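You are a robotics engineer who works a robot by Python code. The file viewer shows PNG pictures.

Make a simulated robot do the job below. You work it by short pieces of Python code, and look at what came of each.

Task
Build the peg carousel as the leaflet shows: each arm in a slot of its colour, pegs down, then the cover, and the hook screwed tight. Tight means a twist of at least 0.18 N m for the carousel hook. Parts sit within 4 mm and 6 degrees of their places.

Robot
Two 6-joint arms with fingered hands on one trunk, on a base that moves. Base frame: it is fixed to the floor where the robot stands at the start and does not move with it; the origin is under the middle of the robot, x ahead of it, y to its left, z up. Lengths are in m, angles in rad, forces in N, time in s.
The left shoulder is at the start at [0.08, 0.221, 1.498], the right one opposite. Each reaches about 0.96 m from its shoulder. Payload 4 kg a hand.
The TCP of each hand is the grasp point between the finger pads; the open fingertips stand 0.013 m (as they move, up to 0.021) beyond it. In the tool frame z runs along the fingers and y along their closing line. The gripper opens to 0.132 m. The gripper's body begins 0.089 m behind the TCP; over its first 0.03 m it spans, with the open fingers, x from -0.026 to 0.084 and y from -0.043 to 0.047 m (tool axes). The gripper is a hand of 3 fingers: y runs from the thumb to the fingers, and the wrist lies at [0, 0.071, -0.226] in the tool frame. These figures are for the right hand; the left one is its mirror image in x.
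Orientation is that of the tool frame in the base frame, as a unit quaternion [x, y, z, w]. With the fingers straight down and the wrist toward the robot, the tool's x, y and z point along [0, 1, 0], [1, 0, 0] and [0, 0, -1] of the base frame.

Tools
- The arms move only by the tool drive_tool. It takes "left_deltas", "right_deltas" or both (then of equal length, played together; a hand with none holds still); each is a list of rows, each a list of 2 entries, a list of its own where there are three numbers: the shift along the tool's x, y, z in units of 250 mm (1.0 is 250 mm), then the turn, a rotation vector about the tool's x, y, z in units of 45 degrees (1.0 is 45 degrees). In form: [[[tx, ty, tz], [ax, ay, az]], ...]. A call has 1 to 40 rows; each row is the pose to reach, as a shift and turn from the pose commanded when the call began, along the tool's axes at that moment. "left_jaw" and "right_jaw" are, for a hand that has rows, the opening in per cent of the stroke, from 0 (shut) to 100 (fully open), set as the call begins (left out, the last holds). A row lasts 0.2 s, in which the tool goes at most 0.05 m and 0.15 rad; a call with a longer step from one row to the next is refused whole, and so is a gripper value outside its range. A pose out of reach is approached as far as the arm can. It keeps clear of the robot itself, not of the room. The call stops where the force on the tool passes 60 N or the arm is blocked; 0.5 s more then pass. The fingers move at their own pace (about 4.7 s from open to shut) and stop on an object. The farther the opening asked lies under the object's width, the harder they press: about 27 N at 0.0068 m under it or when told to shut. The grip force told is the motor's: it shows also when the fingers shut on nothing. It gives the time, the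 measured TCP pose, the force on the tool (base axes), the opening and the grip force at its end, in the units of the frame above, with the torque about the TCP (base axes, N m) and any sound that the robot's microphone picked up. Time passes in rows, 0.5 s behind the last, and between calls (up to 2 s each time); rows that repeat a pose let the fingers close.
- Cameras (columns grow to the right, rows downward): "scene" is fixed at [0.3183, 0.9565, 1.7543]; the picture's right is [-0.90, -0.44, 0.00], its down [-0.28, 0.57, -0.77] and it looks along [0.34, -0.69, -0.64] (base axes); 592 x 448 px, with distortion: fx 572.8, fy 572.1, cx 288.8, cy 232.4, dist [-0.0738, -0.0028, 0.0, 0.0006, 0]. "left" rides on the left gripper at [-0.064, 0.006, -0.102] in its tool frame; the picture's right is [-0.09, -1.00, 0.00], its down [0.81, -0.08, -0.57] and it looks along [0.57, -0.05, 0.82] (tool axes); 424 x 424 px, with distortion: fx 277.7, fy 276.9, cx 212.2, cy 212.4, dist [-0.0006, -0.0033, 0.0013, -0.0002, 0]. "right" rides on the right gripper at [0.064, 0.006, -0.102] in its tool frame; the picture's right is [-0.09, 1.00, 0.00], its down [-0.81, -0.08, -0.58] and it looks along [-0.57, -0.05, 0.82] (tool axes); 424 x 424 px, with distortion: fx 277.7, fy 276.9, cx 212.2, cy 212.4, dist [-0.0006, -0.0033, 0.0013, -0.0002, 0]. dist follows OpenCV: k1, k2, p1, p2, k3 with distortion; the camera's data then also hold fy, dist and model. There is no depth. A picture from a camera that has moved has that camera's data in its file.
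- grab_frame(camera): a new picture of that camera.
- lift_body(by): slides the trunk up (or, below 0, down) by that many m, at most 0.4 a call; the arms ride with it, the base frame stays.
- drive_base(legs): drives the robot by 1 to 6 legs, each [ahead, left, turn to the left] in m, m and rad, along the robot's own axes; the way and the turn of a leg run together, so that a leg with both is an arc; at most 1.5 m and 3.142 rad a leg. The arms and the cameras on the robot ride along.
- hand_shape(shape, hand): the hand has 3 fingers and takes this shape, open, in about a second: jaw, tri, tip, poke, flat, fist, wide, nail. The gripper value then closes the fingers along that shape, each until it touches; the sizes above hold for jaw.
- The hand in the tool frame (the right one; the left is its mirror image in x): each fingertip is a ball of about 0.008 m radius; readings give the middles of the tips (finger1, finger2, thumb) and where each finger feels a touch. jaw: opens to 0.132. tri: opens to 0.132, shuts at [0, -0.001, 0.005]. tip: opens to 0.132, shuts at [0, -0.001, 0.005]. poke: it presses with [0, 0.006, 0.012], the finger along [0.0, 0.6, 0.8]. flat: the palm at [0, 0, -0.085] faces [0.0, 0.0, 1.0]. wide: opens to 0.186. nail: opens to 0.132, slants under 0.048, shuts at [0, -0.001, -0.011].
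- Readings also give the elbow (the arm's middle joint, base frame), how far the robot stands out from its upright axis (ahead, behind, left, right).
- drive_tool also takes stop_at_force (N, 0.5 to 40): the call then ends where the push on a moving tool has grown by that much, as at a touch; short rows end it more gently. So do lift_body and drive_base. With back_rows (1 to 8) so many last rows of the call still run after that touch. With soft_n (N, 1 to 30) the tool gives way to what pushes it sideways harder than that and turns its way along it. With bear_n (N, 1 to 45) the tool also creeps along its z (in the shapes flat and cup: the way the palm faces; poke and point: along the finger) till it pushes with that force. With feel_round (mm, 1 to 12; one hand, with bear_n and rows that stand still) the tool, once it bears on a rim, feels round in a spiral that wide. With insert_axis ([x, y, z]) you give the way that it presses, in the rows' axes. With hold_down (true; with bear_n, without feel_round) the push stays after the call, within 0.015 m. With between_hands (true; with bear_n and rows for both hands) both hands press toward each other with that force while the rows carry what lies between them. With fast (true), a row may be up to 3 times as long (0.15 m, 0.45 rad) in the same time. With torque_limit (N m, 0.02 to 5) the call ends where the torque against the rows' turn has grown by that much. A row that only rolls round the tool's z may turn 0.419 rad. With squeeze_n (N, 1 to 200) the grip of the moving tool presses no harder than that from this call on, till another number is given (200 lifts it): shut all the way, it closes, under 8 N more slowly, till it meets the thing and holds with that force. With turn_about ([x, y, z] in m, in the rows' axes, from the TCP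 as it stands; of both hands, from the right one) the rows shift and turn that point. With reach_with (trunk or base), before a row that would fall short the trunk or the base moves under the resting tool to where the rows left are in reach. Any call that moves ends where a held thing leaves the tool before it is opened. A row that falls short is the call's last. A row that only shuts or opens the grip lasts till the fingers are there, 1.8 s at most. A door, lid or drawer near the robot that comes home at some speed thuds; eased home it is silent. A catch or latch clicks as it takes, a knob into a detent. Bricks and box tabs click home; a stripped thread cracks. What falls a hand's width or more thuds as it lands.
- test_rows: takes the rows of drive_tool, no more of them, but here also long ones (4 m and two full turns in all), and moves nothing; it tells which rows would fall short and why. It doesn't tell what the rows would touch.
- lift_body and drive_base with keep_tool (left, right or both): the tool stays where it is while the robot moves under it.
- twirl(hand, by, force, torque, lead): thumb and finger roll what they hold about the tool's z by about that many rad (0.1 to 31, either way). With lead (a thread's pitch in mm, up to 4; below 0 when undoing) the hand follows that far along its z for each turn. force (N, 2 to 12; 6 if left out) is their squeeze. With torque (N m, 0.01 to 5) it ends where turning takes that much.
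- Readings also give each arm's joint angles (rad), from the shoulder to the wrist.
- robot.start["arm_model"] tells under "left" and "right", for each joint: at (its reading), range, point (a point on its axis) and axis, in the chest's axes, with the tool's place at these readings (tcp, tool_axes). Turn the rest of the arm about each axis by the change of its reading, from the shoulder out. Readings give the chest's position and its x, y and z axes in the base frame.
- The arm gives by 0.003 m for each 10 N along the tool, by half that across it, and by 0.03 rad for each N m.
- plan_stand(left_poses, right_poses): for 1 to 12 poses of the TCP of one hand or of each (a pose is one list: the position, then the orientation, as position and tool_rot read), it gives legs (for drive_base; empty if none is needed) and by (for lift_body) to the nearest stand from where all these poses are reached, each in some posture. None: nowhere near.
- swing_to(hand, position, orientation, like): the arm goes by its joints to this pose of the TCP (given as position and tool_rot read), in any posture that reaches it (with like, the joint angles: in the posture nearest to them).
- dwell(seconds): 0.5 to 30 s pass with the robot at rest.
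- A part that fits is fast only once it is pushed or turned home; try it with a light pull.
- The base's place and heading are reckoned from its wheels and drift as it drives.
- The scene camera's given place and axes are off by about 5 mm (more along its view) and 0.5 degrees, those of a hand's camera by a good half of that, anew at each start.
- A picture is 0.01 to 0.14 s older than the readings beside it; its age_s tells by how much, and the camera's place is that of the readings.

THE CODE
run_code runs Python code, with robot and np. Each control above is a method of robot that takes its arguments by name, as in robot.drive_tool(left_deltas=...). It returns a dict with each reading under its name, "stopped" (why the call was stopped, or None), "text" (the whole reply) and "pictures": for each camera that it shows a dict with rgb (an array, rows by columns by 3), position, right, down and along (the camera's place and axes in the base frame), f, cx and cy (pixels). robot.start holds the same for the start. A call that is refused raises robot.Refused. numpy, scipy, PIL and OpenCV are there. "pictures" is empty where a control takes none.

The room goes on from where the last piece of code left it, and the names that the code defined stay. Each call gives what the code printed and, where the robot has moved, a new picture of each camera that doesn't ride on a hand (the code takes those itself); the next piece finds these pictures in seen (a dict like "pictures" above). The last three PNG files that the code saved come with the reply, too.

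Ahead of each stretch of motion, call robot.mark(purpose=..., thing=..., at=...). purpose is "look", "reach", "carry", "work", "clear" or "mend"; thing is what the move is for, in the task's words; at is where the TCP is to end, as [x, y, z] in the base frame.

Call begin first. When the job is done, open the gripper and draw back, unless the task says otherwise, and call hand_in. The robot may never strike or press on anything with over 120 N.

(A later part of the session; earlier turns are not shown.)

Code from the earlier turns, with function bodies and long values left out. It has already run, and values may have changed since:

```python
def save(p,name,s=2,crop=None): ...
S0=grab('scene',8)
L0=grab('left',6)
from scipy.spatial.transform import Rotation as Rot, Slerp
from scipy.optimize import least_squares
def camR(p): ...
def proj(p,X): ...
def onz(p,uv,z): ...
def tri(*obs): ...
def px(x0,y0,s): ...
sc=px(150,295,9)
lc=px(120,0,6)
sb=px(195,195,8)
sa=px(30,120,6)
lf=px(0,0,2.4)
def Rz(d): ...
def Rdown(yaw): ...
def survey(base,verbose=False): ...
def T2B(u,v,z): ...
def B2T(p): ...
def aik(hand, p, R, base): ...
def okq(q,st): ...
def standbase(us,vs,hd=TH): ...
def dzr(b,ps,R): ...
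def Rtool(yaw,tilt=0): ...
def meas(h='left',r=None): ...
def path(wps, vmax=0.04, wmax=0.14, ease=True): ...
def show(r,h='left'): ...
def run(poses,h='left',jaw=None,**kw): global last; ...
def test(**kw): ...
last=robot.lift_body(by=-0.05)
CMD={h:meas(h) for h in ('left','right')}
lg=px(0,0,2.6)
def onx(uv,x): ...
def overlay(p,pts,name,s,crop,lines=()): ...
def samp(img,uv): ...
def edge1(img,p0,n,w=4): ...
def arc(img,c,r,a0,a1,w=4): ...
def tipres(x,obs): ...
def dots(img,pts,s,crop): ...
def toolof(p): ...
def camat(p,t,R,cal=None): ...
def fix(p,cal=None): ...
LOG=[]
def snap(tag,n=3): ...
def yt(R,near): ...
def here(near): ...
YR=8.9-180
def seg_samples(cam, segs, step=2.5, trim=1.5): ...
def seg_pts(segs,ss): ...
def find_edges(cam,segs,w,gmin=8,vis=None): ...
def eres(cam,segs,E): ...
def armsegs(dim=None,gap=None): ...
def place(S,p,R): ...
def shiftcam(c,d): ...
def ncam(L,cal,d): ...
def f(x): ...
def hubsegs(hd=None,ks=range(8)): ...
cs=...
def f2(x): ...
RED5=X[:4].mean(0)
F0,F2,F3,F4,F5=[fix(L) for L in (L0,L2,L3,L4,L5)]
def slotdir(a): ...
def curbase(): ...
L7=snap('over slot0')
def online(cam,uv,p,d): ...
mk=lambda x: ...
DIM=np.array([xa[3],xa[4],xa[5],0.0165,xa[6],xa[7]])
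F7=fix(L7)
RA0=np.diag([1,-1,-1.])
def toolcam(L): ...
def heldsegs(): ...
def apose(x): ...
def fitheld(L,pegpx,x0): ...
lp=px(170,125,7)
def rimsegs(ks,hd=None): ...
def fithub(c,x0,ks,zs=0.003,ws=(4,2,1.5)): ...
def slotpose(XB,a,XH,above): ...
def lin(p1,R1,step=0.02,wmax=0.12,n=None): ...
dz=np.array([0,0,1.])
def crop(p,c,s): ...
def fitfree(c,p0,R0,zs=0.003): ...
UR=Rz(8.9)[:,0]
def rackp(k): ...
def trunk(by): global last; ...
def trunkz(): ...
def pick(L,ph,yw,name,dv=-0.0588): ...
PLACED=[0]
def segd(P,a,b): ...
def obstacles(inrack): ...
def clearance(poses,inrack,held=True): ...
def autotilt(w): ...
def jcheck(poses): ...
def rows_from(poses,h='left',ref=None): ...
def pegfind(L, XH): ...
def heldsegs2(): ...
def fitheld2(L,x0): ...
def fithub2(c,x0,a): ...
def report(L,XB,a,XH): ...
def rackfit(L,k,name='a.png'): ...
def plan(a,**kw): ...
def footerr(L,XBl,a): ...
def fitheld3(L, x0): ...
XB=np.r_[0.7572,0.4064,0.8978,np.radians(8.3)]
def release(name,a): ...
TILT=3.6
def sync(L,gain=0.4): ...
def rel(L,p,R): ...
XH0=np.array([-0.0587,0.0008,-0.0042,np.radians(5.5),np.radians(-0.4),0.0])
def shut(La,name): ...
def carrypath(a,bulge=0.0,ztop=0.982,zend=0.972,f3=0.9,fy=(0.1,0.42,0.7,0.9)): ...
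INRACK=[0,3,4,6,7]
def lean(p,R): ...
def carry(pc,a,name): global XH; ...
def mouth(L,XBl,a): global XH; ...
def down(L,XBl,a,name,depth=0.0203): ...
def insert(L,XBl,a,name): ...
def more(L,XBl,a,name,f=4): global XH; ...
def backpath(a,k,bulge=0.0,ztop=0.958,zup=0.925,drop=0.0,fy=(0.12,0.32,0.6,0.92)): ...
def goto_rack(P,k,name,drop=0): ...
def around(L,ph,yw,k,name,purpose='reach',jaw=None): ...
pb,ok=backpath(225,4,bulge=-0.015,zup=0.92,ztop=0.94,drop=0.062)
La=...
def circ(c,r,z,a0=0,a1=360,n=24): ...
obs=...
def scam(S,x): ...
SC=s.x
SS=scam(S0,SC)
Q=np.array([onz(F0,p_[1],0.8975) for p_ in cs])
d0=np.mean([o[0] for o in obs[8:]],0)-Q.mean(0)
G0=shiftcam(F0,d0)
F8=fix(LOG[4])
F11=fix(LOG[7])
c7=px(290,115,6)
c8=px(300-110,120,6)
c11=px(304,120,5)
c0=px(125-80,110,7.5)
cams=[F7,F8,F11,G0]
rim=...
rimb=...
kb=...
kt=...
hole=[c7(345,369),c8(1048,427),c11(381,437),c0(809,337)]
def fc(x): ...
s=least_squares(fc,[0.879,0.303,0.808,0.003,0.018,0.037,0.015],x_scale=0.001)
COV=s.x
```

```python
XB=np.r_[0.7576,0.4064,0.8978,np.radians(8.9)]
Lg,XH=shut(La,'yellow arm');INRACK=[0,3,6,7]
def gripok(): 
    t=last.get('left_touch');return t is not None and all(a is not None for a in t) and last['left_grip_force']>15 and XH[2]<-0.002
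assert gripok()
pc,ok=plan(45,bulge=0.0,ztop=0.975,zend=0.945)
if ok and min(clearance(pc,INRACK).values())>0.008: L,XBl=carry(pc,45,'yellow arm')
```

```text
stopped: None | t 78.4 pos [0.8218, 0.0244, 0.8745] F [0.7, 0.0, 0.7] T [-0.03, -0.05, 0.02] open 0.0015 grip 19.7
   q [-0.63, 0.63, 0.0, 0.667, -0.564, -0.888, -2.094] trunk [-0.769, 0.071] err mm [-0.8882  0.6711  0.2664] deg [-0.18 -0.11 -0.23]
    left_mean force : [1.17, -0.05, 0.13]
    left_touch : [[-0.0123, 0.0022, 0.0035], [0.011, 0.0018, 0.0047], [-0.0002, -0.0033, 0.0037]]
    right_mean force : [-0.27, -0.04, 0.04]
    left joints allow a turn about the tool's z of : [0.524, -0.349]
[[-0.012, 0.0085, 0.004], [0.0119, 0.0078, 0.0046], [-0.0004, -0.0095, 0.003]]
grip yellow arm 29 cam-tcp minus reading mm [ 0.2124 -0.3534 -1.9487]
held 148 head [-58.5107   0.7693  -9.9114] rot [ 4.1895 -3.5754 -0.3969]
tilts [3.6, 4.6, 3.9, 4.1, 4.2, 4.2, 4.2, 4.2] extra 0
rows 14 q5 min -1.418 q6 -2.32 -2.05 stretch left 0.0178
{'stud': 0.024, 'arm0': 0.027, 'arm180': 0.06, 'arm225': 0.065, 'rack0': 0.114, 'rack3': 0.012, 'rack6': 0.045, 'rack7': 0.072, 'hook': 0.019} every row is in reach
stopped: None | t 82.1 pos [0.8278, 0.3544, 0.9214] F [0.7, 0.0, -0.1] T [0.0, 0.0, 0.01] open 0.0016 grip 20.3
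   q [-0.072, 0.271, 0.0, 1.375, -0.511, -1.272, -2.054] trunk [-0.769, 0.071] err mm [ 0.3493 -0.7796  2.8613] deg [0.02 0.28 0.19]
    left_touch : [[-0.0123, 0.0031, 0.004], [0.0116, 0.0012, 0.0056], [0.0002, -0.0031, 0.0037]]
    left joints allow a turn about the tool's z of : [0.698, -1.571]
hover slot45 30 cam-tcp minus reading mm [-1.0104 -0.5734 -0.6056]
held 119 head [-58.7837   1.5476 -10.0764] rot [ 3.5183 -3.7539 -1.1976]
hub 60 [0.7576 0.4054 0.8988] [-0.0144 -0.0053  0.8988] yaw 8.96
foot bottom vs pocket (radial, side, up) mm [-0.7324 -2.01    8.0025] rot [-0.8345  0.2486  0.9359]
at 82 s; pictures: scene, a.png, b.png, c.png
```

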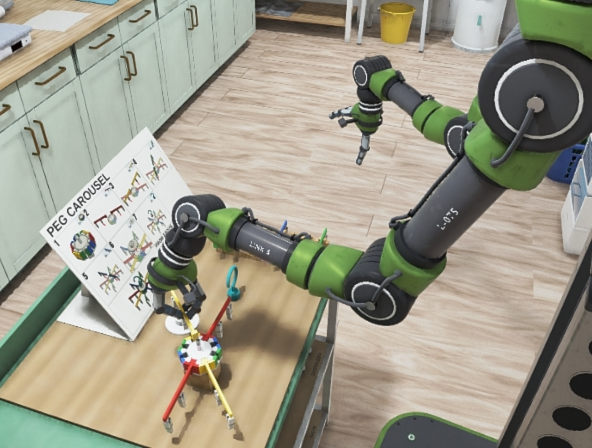

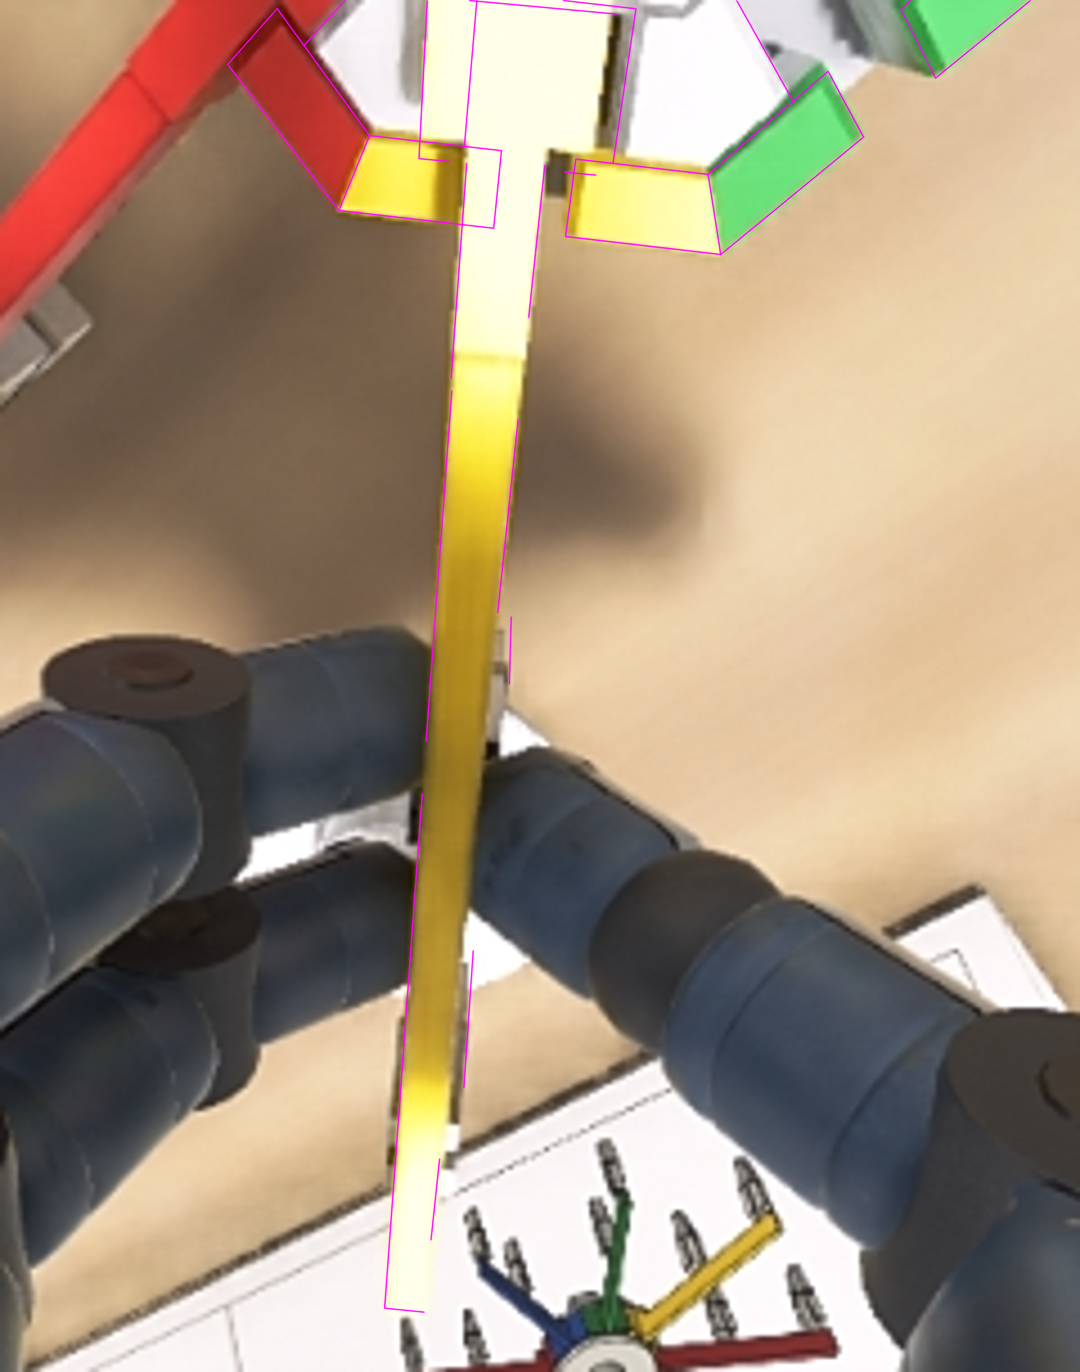

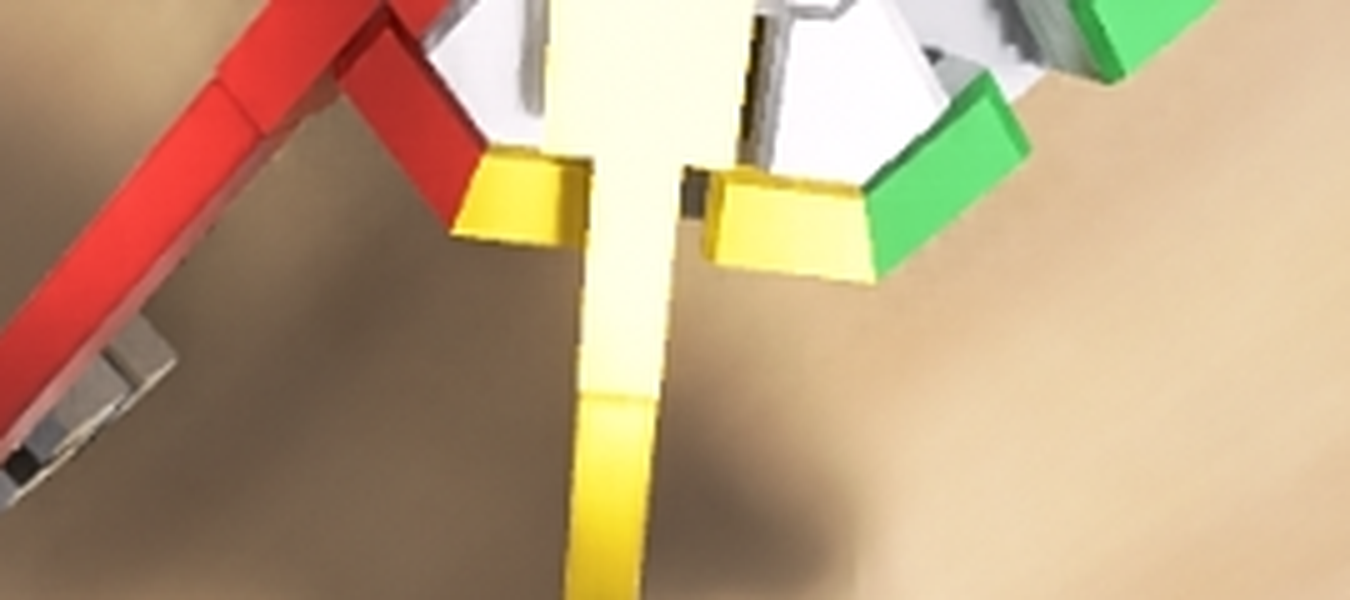

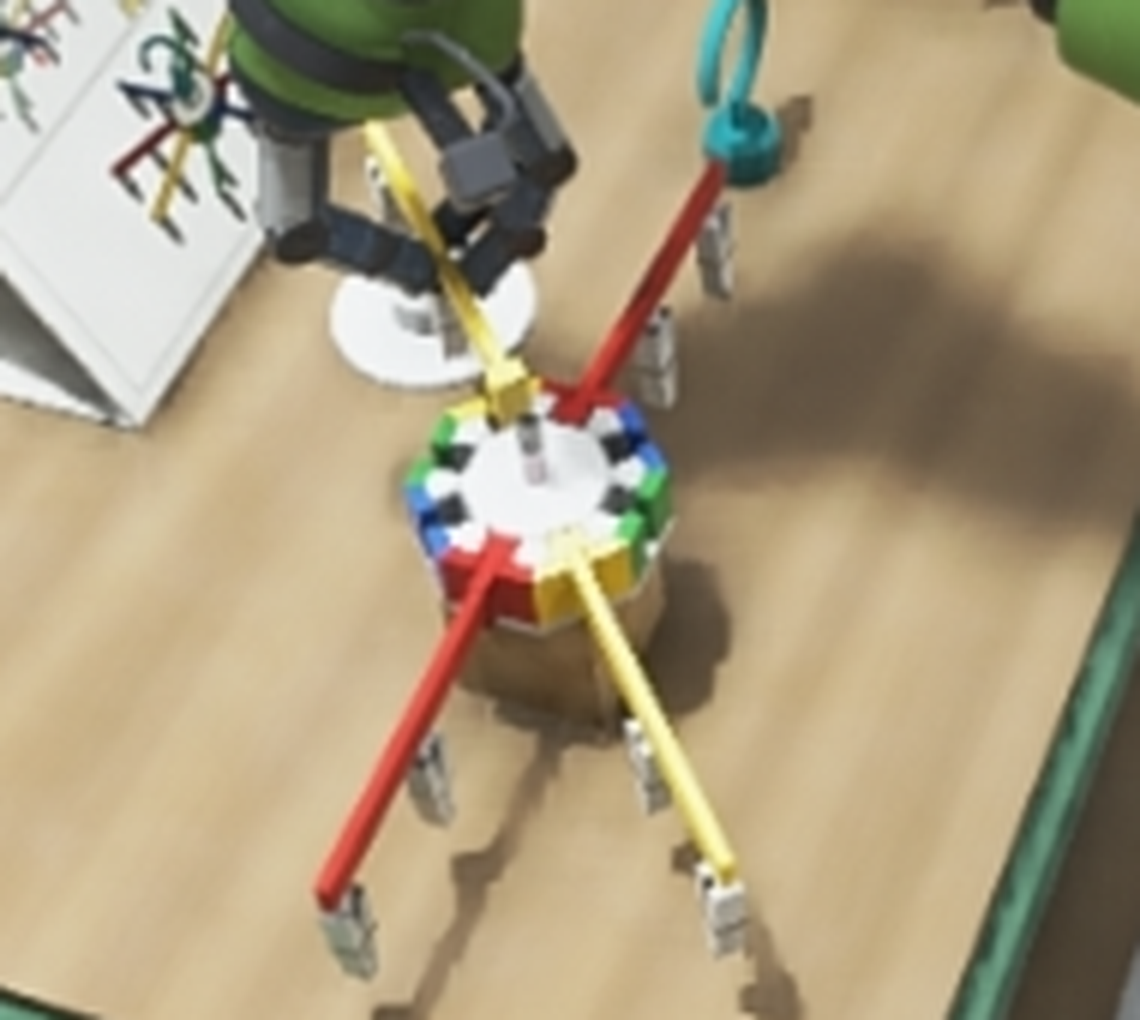

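```python
def heldmodel(x):
    a,b,wn,xn,wb,Lt=DIM;g=x[6];a+=2*g;b+=2*g;wn+=2*g;wb+=2*g;zb=-0.001
    S=[([-a/2,-b/2,0],[-a/2,b/2,0]),([Lt+g,-wb/2,zb],[Lt+g,wb/2,zb])]
    for s in (1,-1): S+=[([a/2,s*b/2,0],[a/2,s*(wn/2),0])]
    S+=[([-a/2,-b/2,0],[a/2,-b/2,0]),([a/2,-wn/2,0],[xn,-wn/2,0]),([xn+0.001,-wb/2,zb],[0.045,-wb/2,zb]),([0.05,-wb/2,zb],[Lt,-wb/2,zb])]
    S+=[([-a/2,b/2,0],[a/2,b/2,0]),([a/2,wn/2,0],[xn,wn/2,0]),([xn+0.001,wb/2,zb],[0.045,wb/2,zb]),([0.07,wb/2,zb],[Lt,wb/2,zb])]
    S+=[([0.0615,0.0049,-0.0655],[0.0575,0.0049,-0.038]),([0.118,0.0049,-0.0655],[0.1135,0.0049,-0.030])]
    return place(np.array(S),*apose(x))
def rob(r): return np.sign(r)*np.sqrt(np.log1p(r*r))
spotf=lambda x:place(np.array([0.0588,0,0]),*apose(x))
def fitheld3(L,x0,dps=(-0.05,-0.025,0,0.02)):
    c=toolcam(L);x0=np.r_[x0[:6],0];best=None;s0=spotf(x0)
    for dp in dps:
      for dr in (-0.03,0,0.03):
        x=x0+[0,0,dp*0.059,dr,dp,0,0]
        for w in (3,2,1.2):
            E=find_edges(c,heldmodel(x),w);wt=np.array([2.5 if s_[0] in (0,1,2,3) else 1.5 if s_[0]>11 else 0.6 for s_ in E[0]])
            s=least_squares(lambda x:np.r_[rob(eres(c,heldmodel(x),E)/0.5)*wt,(spotf(x)-s0)[[0,2]]/[0.0005,0.0002],(x[4]-x0[4])/0.015,(x[3]-x0[3])/0.04,x[6]/0.0002],x,x_scale=0.001,max_nfev=15);x=s.x
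        sc_=(np.exp(-(eres(c,heldmodel(x),E)/0.7)**2)*wt).sum()-(s.fun[-5:]**2).sum()*0.5
        if best is None or sc_>best[0]: best=(sc_,x)
    x=best[1];print('held',round(best[0]),'head',x[:3]*1000,'rot',np.degrees(x[3:6]),'glare',round(x[6]*1000,2),'spot',spotf(x)*1000);return x[:6]
def heldsegs2(): return np.concatenate([heldmodel(np.zeros(7))@RA0,[[[0.017,-0.0025,0],[0.017,0.0025,0]]]])
for i in (14,22): fitheld3(LOG[i],XH0)
x0=XH0.copy();x0[0]=-0.060;x0[2]=-0.0037;x0[3]=np.radians(4)
XH=fitheld3(Lg,x0);XH=fitheld3(L,XH);report(L,XBl,45,XH)
```

```text
held 134 head [-58.8955   1.4045  -3.8802] rot [ 5.1666 -0.0424 -0.6496] glare 0.04 spot [-0.0993  0.7368 -3.8668]
held 144 head [-58.0545   1.8795  -4.361 ] rot [ 4.4859 -0.4447 -0.7654] glare 0.22 spot [ 0.7385  1.0771 -3.9358]
held 126 head [-59.6946   0.5143  -3.8922] rot [ 2.2087 -0.5075 -0.4119] glare 0.11 spot [-0.8984  0.0817 -3.3796]
held 121 head [-59.7434   1.3962  -3.3198] rot [ 3.0657  0.1086 -1.354 ] glare 0.13 spot [-0.9599  0.0104 -3.4683]
foot bottom vs pocket (radial, side, up) mm [ 0.1067 -2.5196  1.2507] rot [-1.3013 -3.6041  1.2241]
at 82 s; pictures: a.png, b.png, c.png
```

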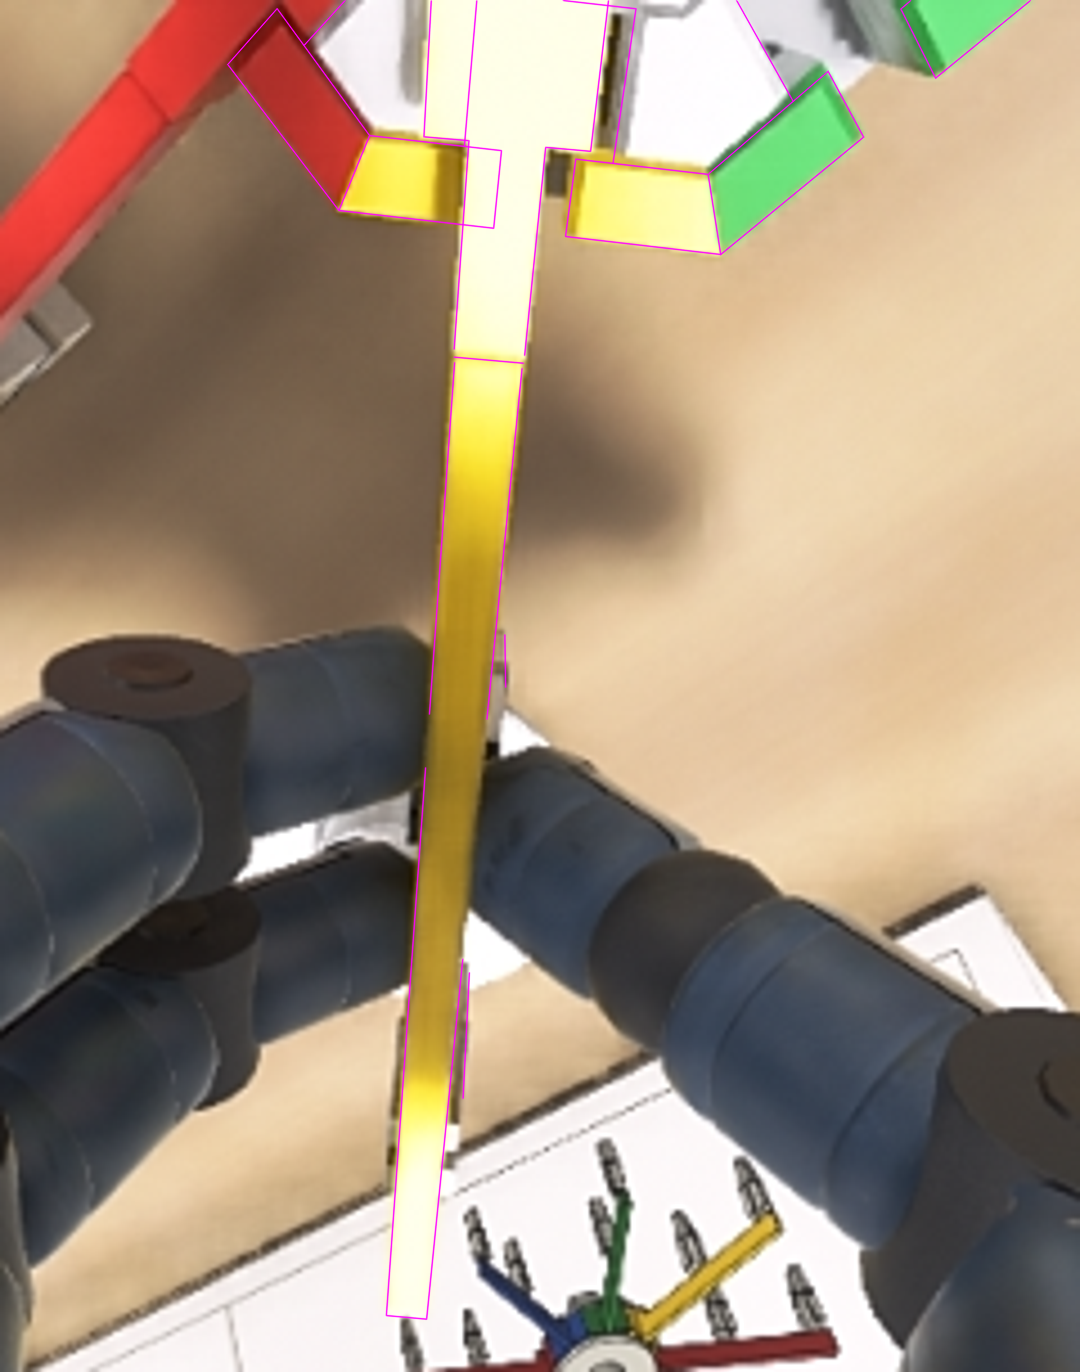

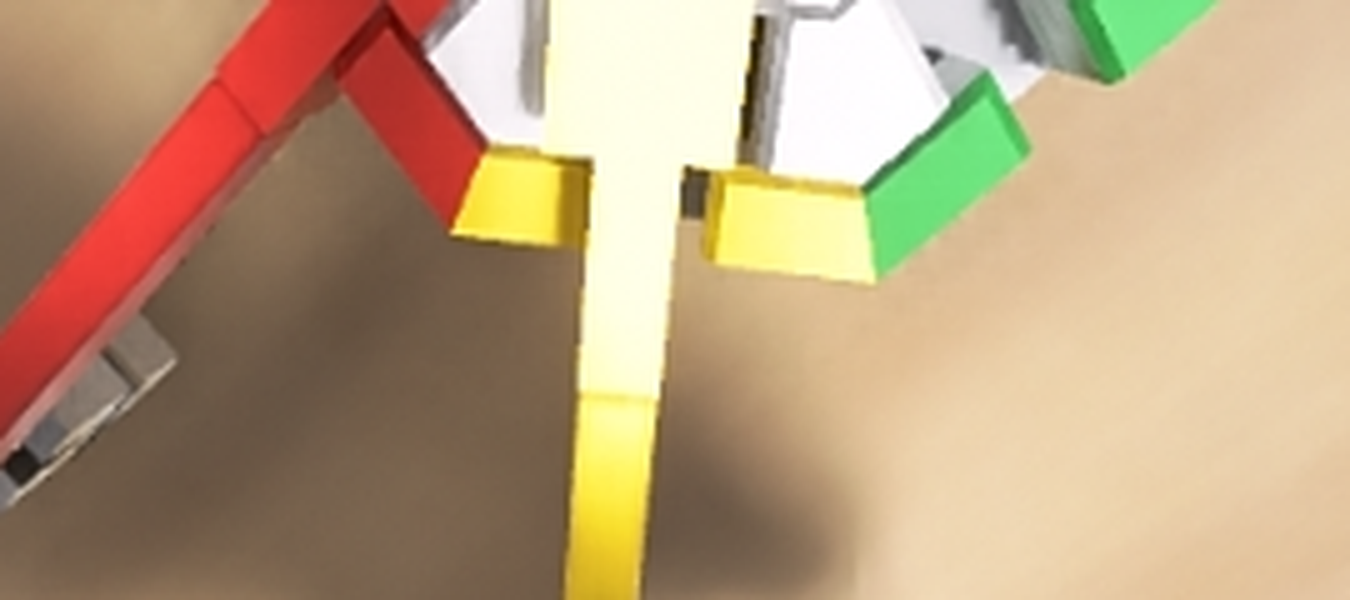

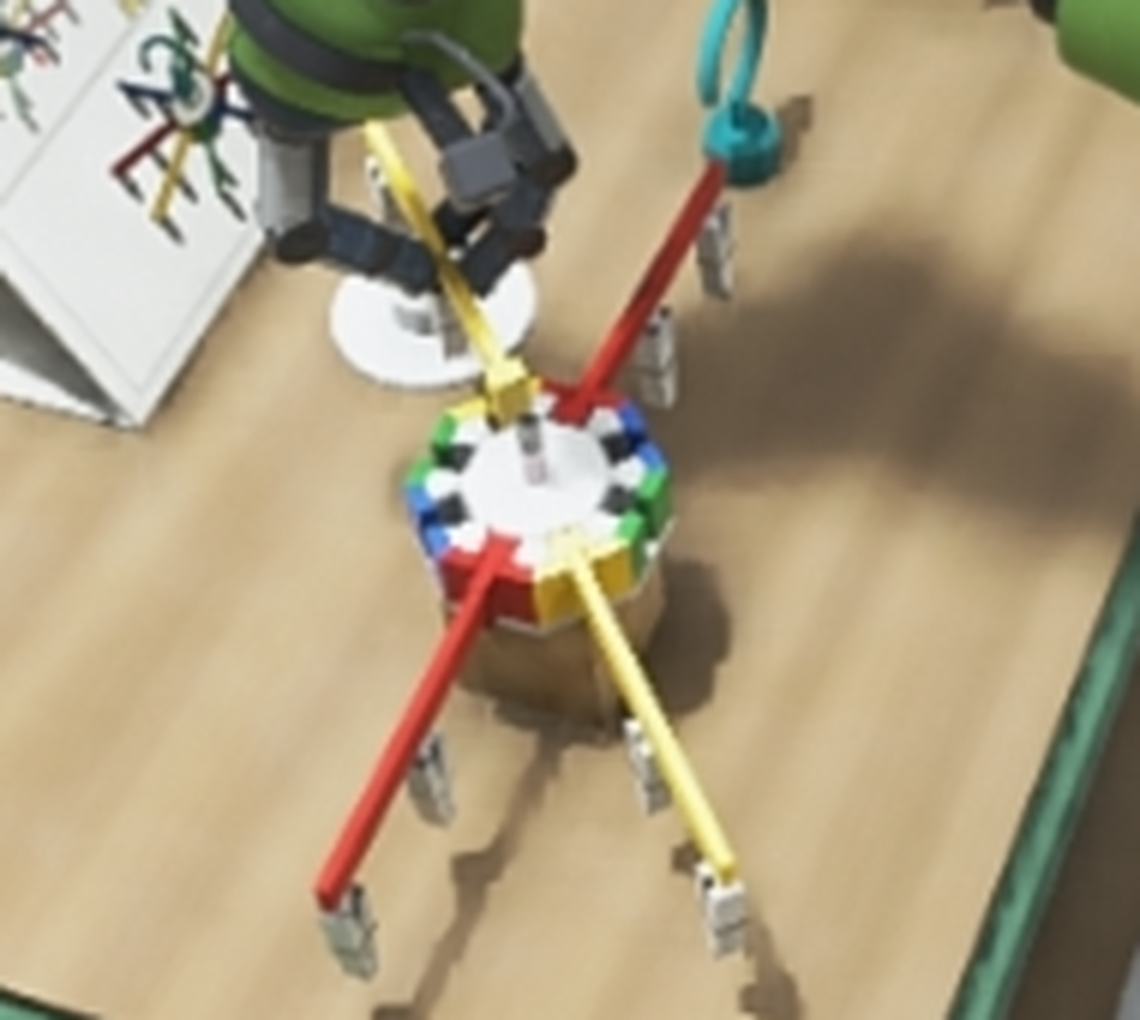

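```python
XH[4]=np.radians(-0.6);XH[2]=-0.0041
def mouth(L,XBl,a):
    global XH
    g,Rg=rel(L,*slotpose(XBl,a,XH,0.0028))
    run([lean(g+dz*0.001,Rg),lean(g,Rg)])
    L=snap(f'mouth slot{a}');sync(L,0.5);XH=fitheld3(L,XH,dps=(-0.02,0,0.02));XBl=fithub2(fix(L),XB,a);report(L,XBl,a,XH);return L,XBl
def down(L,XBl,a,name,depth=0.0207):
    e=footerr(L,XBl,a);Rs=Rz(np.degrees(XBl[3])-90+a)
    gp,Rg=slotpose(XBl,a,XH,0.0);t,Rt=toolof(L);p,Rc=CMD['left']
    g=0.5*(p+gp-t)+0.5*rel(L,gp,Rg)[0];Rg=Rg@Rt.T@Rc
    robot.mark(purpose='work',thing=name,at=(g-dz*depth).tolist())
    ds=[-min(e[2],0.004)]+[d for d in (0.0005,0.005,0.0095,0.014,0.017,0.019) if d>-e[2]+0.001]+[depth]
    run([lean(g-dz*d,Rg) for d in ds],stop_at_force=4)
    L=snap(f'down slot{a}');sync(L);Xd=fitheld3(L,XH);XBl=fithub2(fix(L),XB,a);report(L,XBl,a,Xd);return L,XBl
L,XBl=insert(L,XBl,45,'yellow arm')
```

```text
stopped: None | t 82.8 pos [0.8301, 0.354, 0.9193] F [0.1, 0.7, -0.2] T [-0.01, -0.01, 0.0] open 0.0016 grip 20.1
   q [-0.093, 0.293, 0.0, 1.339, -0.553, -1.283, -2.063] trunk [-0.769, 0.071] err mm [ 1.759  -0.0913  0.7512] deg [-0.   -0.03  0.06]
    left_touch : [[-0.0117, 0.003, 0.0042], [0.0107, 0.0023, 0.0058], [0.0004, -0.0032, 0.0031]]
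    left joints allow a turn about the tool's z of : [0.698, -1.571]
mouth slot45 31 cam-tcp minus reading mm [-0.3578  0.3659 -0.2284]
held 123 head [-59.7548   1.4755  -4.3058] rot [ 2.9202 -0.7859 -1.4096] glare 0.1 spot [-0.9782  0.0092 -3.5366]
hub 59 [0.7586 0.4067 0.8979] [-0.0132 -0.0042  0.8979] yaw 8.81
foot bottom vs pocket (radial, side, up) mm [ 0.8513 -0.3819  4.278 ] rot [-0.1784  0.0751  0.237 ]
stopped: None | t 84.8 pos [0.8293, 0.355, 0.8945] F [-1.3, -0.5, -0.3] T [0.0, 0.03, 0.01] open 0.0016 grip 19.8
   q [-0.089, 0.298, 0.0, 1.255, -0.565, -1.216, -2.023] trunk [-0.769, 0.071] err mm [0.6933 0.2582 0.6357] deg [-0.08  0.16  0.27]
    left_touch : [[-0.0115, 0.0033, 0.0033], [0.0109, 0.0012, 0.0058], [0.0, -0.0026, 0.0045]]
    left joints allow a turn about the tool's z of : [0.698, -5.236]
down slot45 32 cam-tcp minus reading mm [ 0.2492  0.9142 -0.7882]
held 131 head [-59.6862   1.5084  -3.9271] rot [ 2.6713 -0.3412 -1.5541] glare 0.1 spot [-0.9089 -0.0939 -3.6143]
hub 68 [0.7585 0.4071 0.8976] [-0.0133 -0.0038  0.8976] yaw 9.1
foot bottom vs pocket (radial, side, up) mm [  0.4      0.3034 -21.3319] rot [-0.3077 -0.4866  0.0999]
at 85 s; pictures: scene, a.png, b.png, c.png
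```

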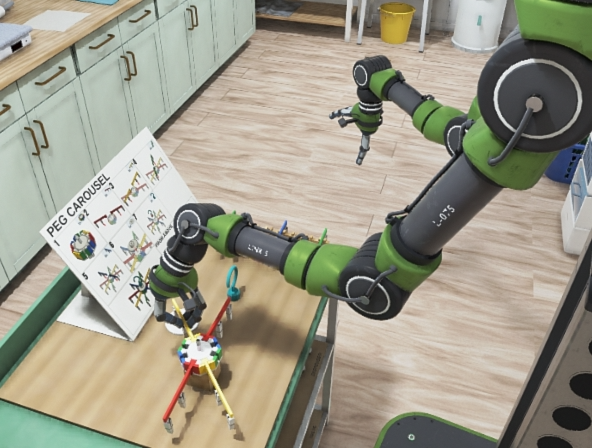

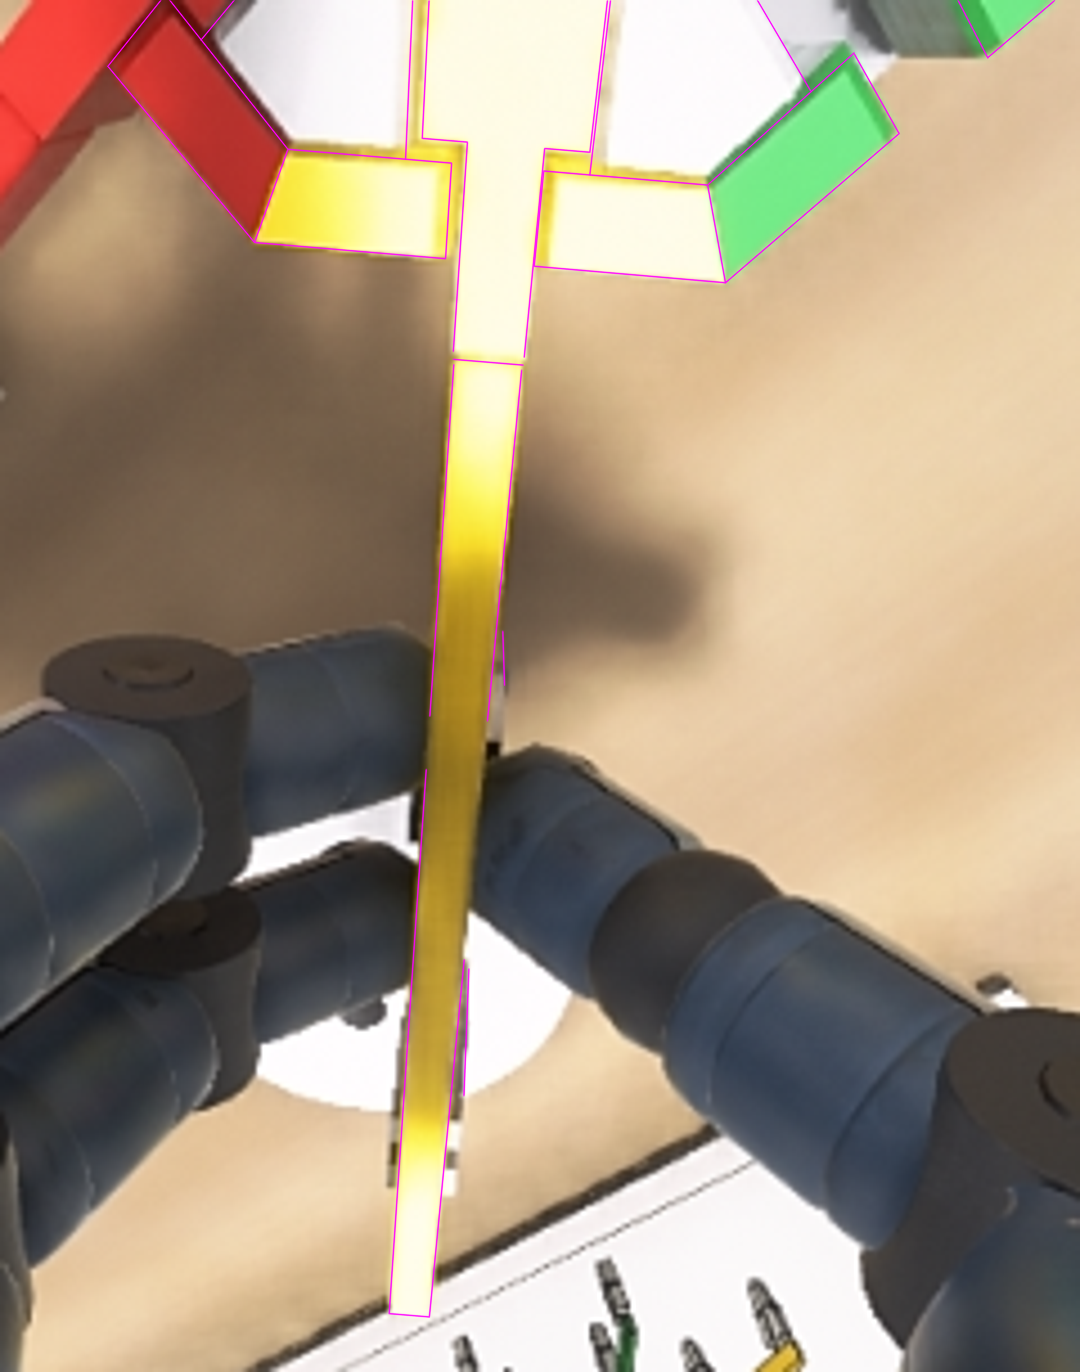

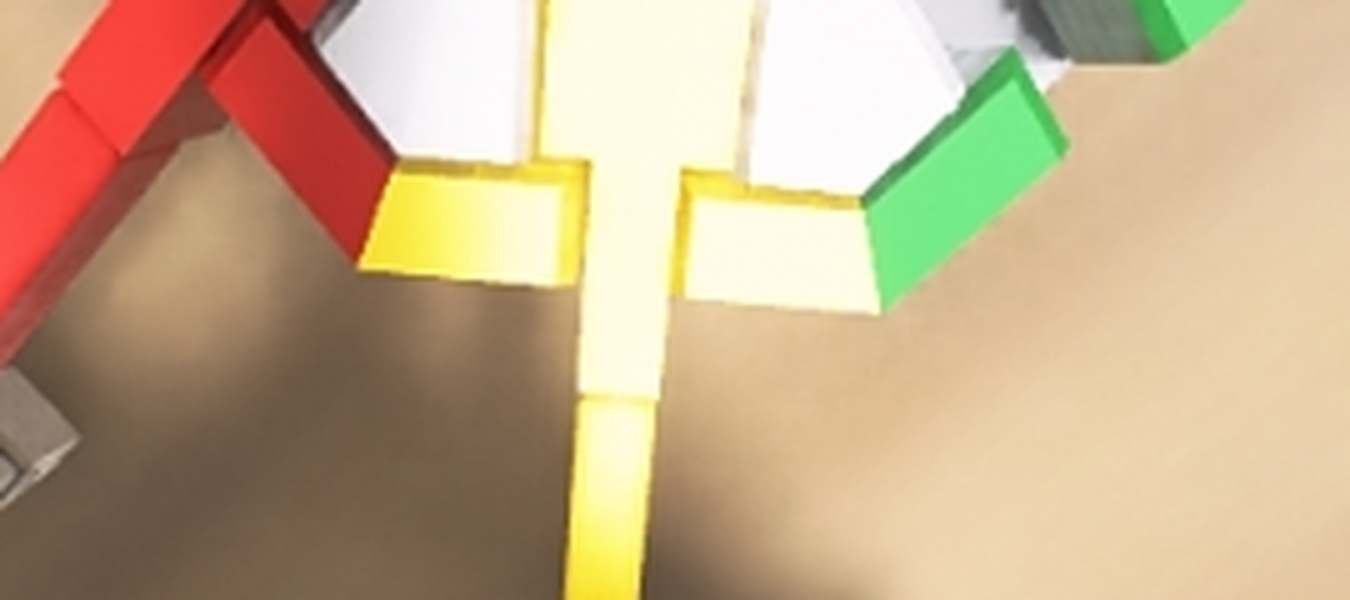

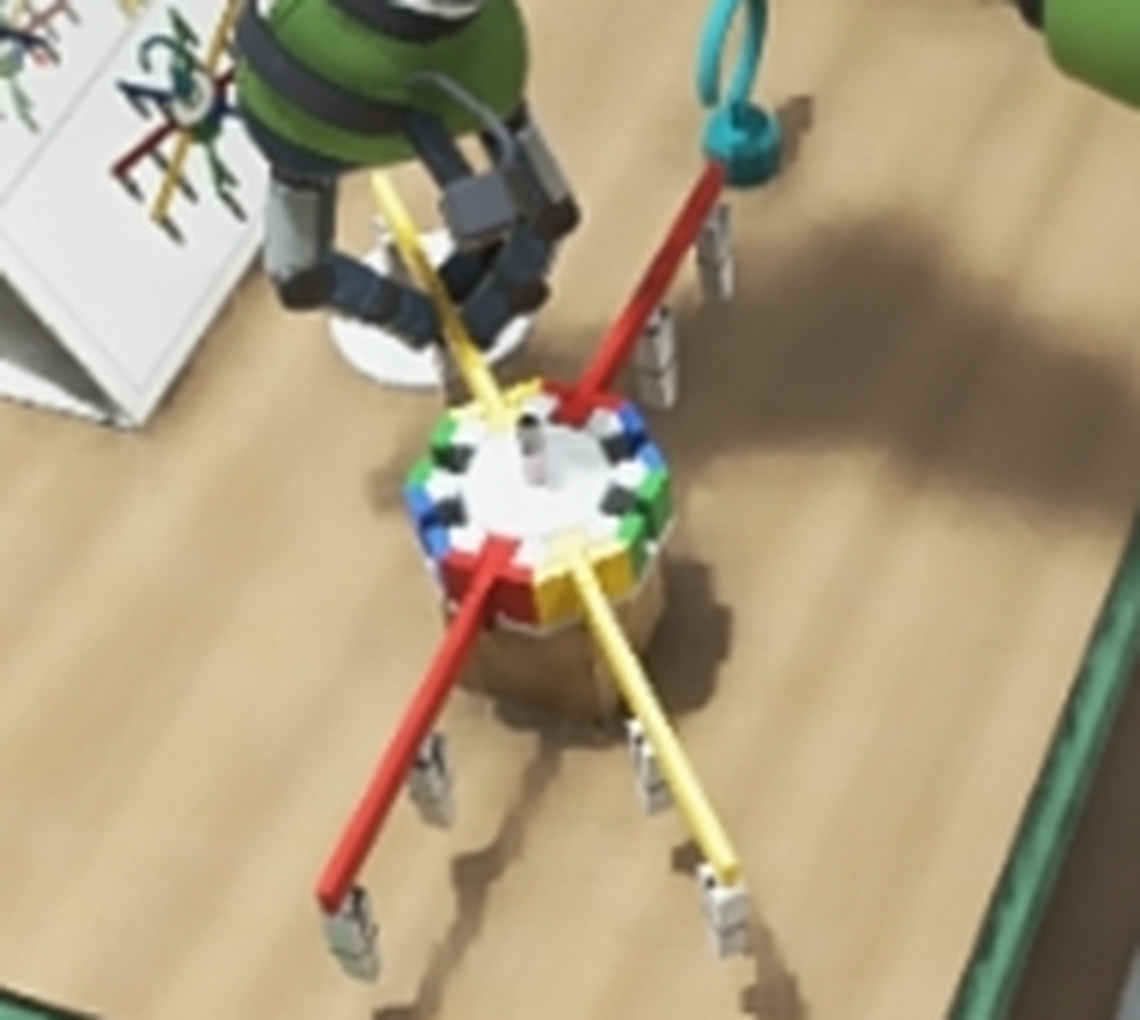

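```python
def release(name,a):
    p,R=CMD['left']
    robot.mark(purpose='clear',thing=name,at=(p+dz*0.001).tolist())
    run([(p,R),(p+dz*0.001,R)],jaw=9)
    L=snap(f'released slot{a}');sync(L)
    if a not in PLACED: PLACED.append(a)
    return L
def shut(La,name):
    p,R=CMD['left'];p=p+R@np.array([0,np.clip(0.8*(La['spot'][1]-0.0003),-0.0015,0.0015),max(0,La['spot'][2]+0.0028)])
    run([(p,R)]*3,jaw=0,squeeze_n=20);print(last['left_fingertips'])
    x0=XH0.copy();x0[0]=-0.0588+La['spot'][0];x0[2]=min(La['spot'][2],-0.0025)-0.001;x0[3]=np.radians(4)
    Lg=snap('grip '+name);sync(Lg);XH=fitheld3(Lg,x0,dps=(-0.02,0,0.02));t,R=toolof(Lg);pa,Ra=apose(XH)
    overlay(fix(Lg),[],'b.png',3.6,(100,0,360,305),place(heldsegs2(),t+R@pa,R@Ra));return Lg,XH
def gripok():
    t=last.get('left_touch');return t is not None and all(a is not None for a in t) and last['left_grip_force']>15 and -0.007<XH[2]<-0.002 and abs(XH[4])<0.03
Lr=release('yellow arm',45)
pb,ok=backpath(45,0,zup=0.922,ztop=0.945)
if ok:
    La,ph,yw=goto_rack(pb,0,'green arm')
    save(La['S'],'c.png',6,(110,270,300,440))
    if La['spot'][2]<-0.0022 and abs(La['spot'][1])<0.002:
        Lg,XH=shut(La,'green arm');INRACK=[3,6,7];print(gripok())
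        pc,ok=plan(270,bulge=0.0,ztop=0.96,zend=0.945,fy=(0.14,0.5,0.78,0.94))
```

```text
stopped: None | t 86.0 pos [0.8295, 0.3551, 0.8944] F [-0.7, 0.5, 0.4] T [0.02, 0.01, 0.01] open 0.0112 grip 0.0
   q [-0.089, 0.298, 0.0, 1.255, -0.565, -1.216, -2.023] trunk [-0.769, 0.071] err mm [ 0.7062  0.0721 -0.4209] deg [ 0.05 -0.01  0.14]
    left joints allow a turn about the tool's z of : [0.698, -5.236]
released slot45 33 cam-tcp minus reading mm [ 0.0887  0.8989 -0.7618]
tilts [2.9, 2.9, 3.0, 3.1, 3.3, 3.5, 3.6]
rows 12 q5 min -1.363 q6 -2.17 -2.05 stretch left 0.0964
{'stud': 0.072, 'arm0': 0.033, 'arm180': 0.108, 'arm225': 0.115, 'arm45': 0.025, 'rack0': 0.036, 'rack3': 0.057, 'rack6': 0.126, 'rack7': 0.153, 'hook': 0.043} every row is in reach
stopped: None | t 88.9 pos [0.6886, 0.0042, 0.8979] F [0.7, -0.6, 0.4] T [0.0, -0.01, 0.04] open 0.0119 grip 0.1
   q [-0.831, 0.284, 0.0, 1.286, -0.559, -1.236, -2.061] trunk [-0.769, 0.071] err mm [-0.5332  0.7352  0.2685] deg [ 0.38 -0.24  0.1 ]
    left joints allow a turn about the tool's z of : [0.698, -5.236]
hover green arm 34 cam-tcp minus reading mm [-2.4447  0.7079 -0.0078]
rack fit 187 off mm [-1.4042 -0.3961  0.5139] yaw 8.78 grip spot in tool [ 1.7536 -2.3847 19.6324]
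stopped: None | t 90.0 pos [0.6875, 0.0033, 0.8722] F [-0.7, -0.6, 0.9] T [0.02, 0.0, 0.01] open 0.0119 grip 0.1
   q [-0.829, 0.298, 0.0, 1.197, -0.56, -1.169, -2.03] trunk [-0.769, 0.071] err mm [-0.574   0.2843 -1.9994] deg [-0.01  0.38 -0.26]
    left joints allow a turn about the tool's z of : [0.698, -1.571]
around green arm 35 cam-tcp minus reading mm [-1.3601  0.514   1.3813]
rack fit 193 off mm [-0.9475  0.7032 -0.0671] yaw 8.92 grip spot in tool [-0.511  -1.6934 -4.1113]
stopped: None | t 91.2 pos [0.6886, 0.0026, 0.8726] F [-0.2, -0.5, 0.5] T [0.03, -0.02, 0.0] open 0.0024 grip 20.1
   q [-0.827, 0.3, 0.0, 1.194, -0.56, -1.166, -2.032] trunk [-0.769, 0.071] err mm [-0.312  -0.8575 -0.8365] deg [-0.    0.18 -0.22]
    left_mean force : [-0.26, -0.26, 0.34]
    left_touch : [[-0.0124, 0.002, 0.0045], [0.011, 0.001, 0.0049], [0.0004, -0.0036, 0.0044]]
    right_mean force : [0.22, -0.04, 0.06]
    left joints allow a turn about the tool's z of : [0.698, -1.571]
[[-0.0128, 0.0068, 0.0043], [0.0125, 0.0071, 0.0051], [0.0002, -0.0101, 0.0028]]
grip green arm 36 cam-tcp minus reading mm [-1.3189  1.3674  1.1974]
held 74 head [-58.9581   0.6509  -3.5129] rot [ 2.0917  1.2336 -1.3758] glare 0.08 spot [-0.1887 -0.7374 -4.8042]
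True
tilts [3.9, 4.9, 3.1, 33.0, 29.6, 3.6, 2.1, 2.1] extra 0
rows 40 q5 min -2.014 q6 -2.13 1.57 stretch left 0.0861
{'stud': 0.025, 'arm0': 0.044, 'arm180': 0.047, 'arm225': 0.027, 'arm45': 0.06, 'rack3': 0.042, 'rack6': 0.136, 'rack7': 0.169, 'hook': 0.067} every row is in reach
at 91 s; pictures: scene, a.png, c.png, b.png
```

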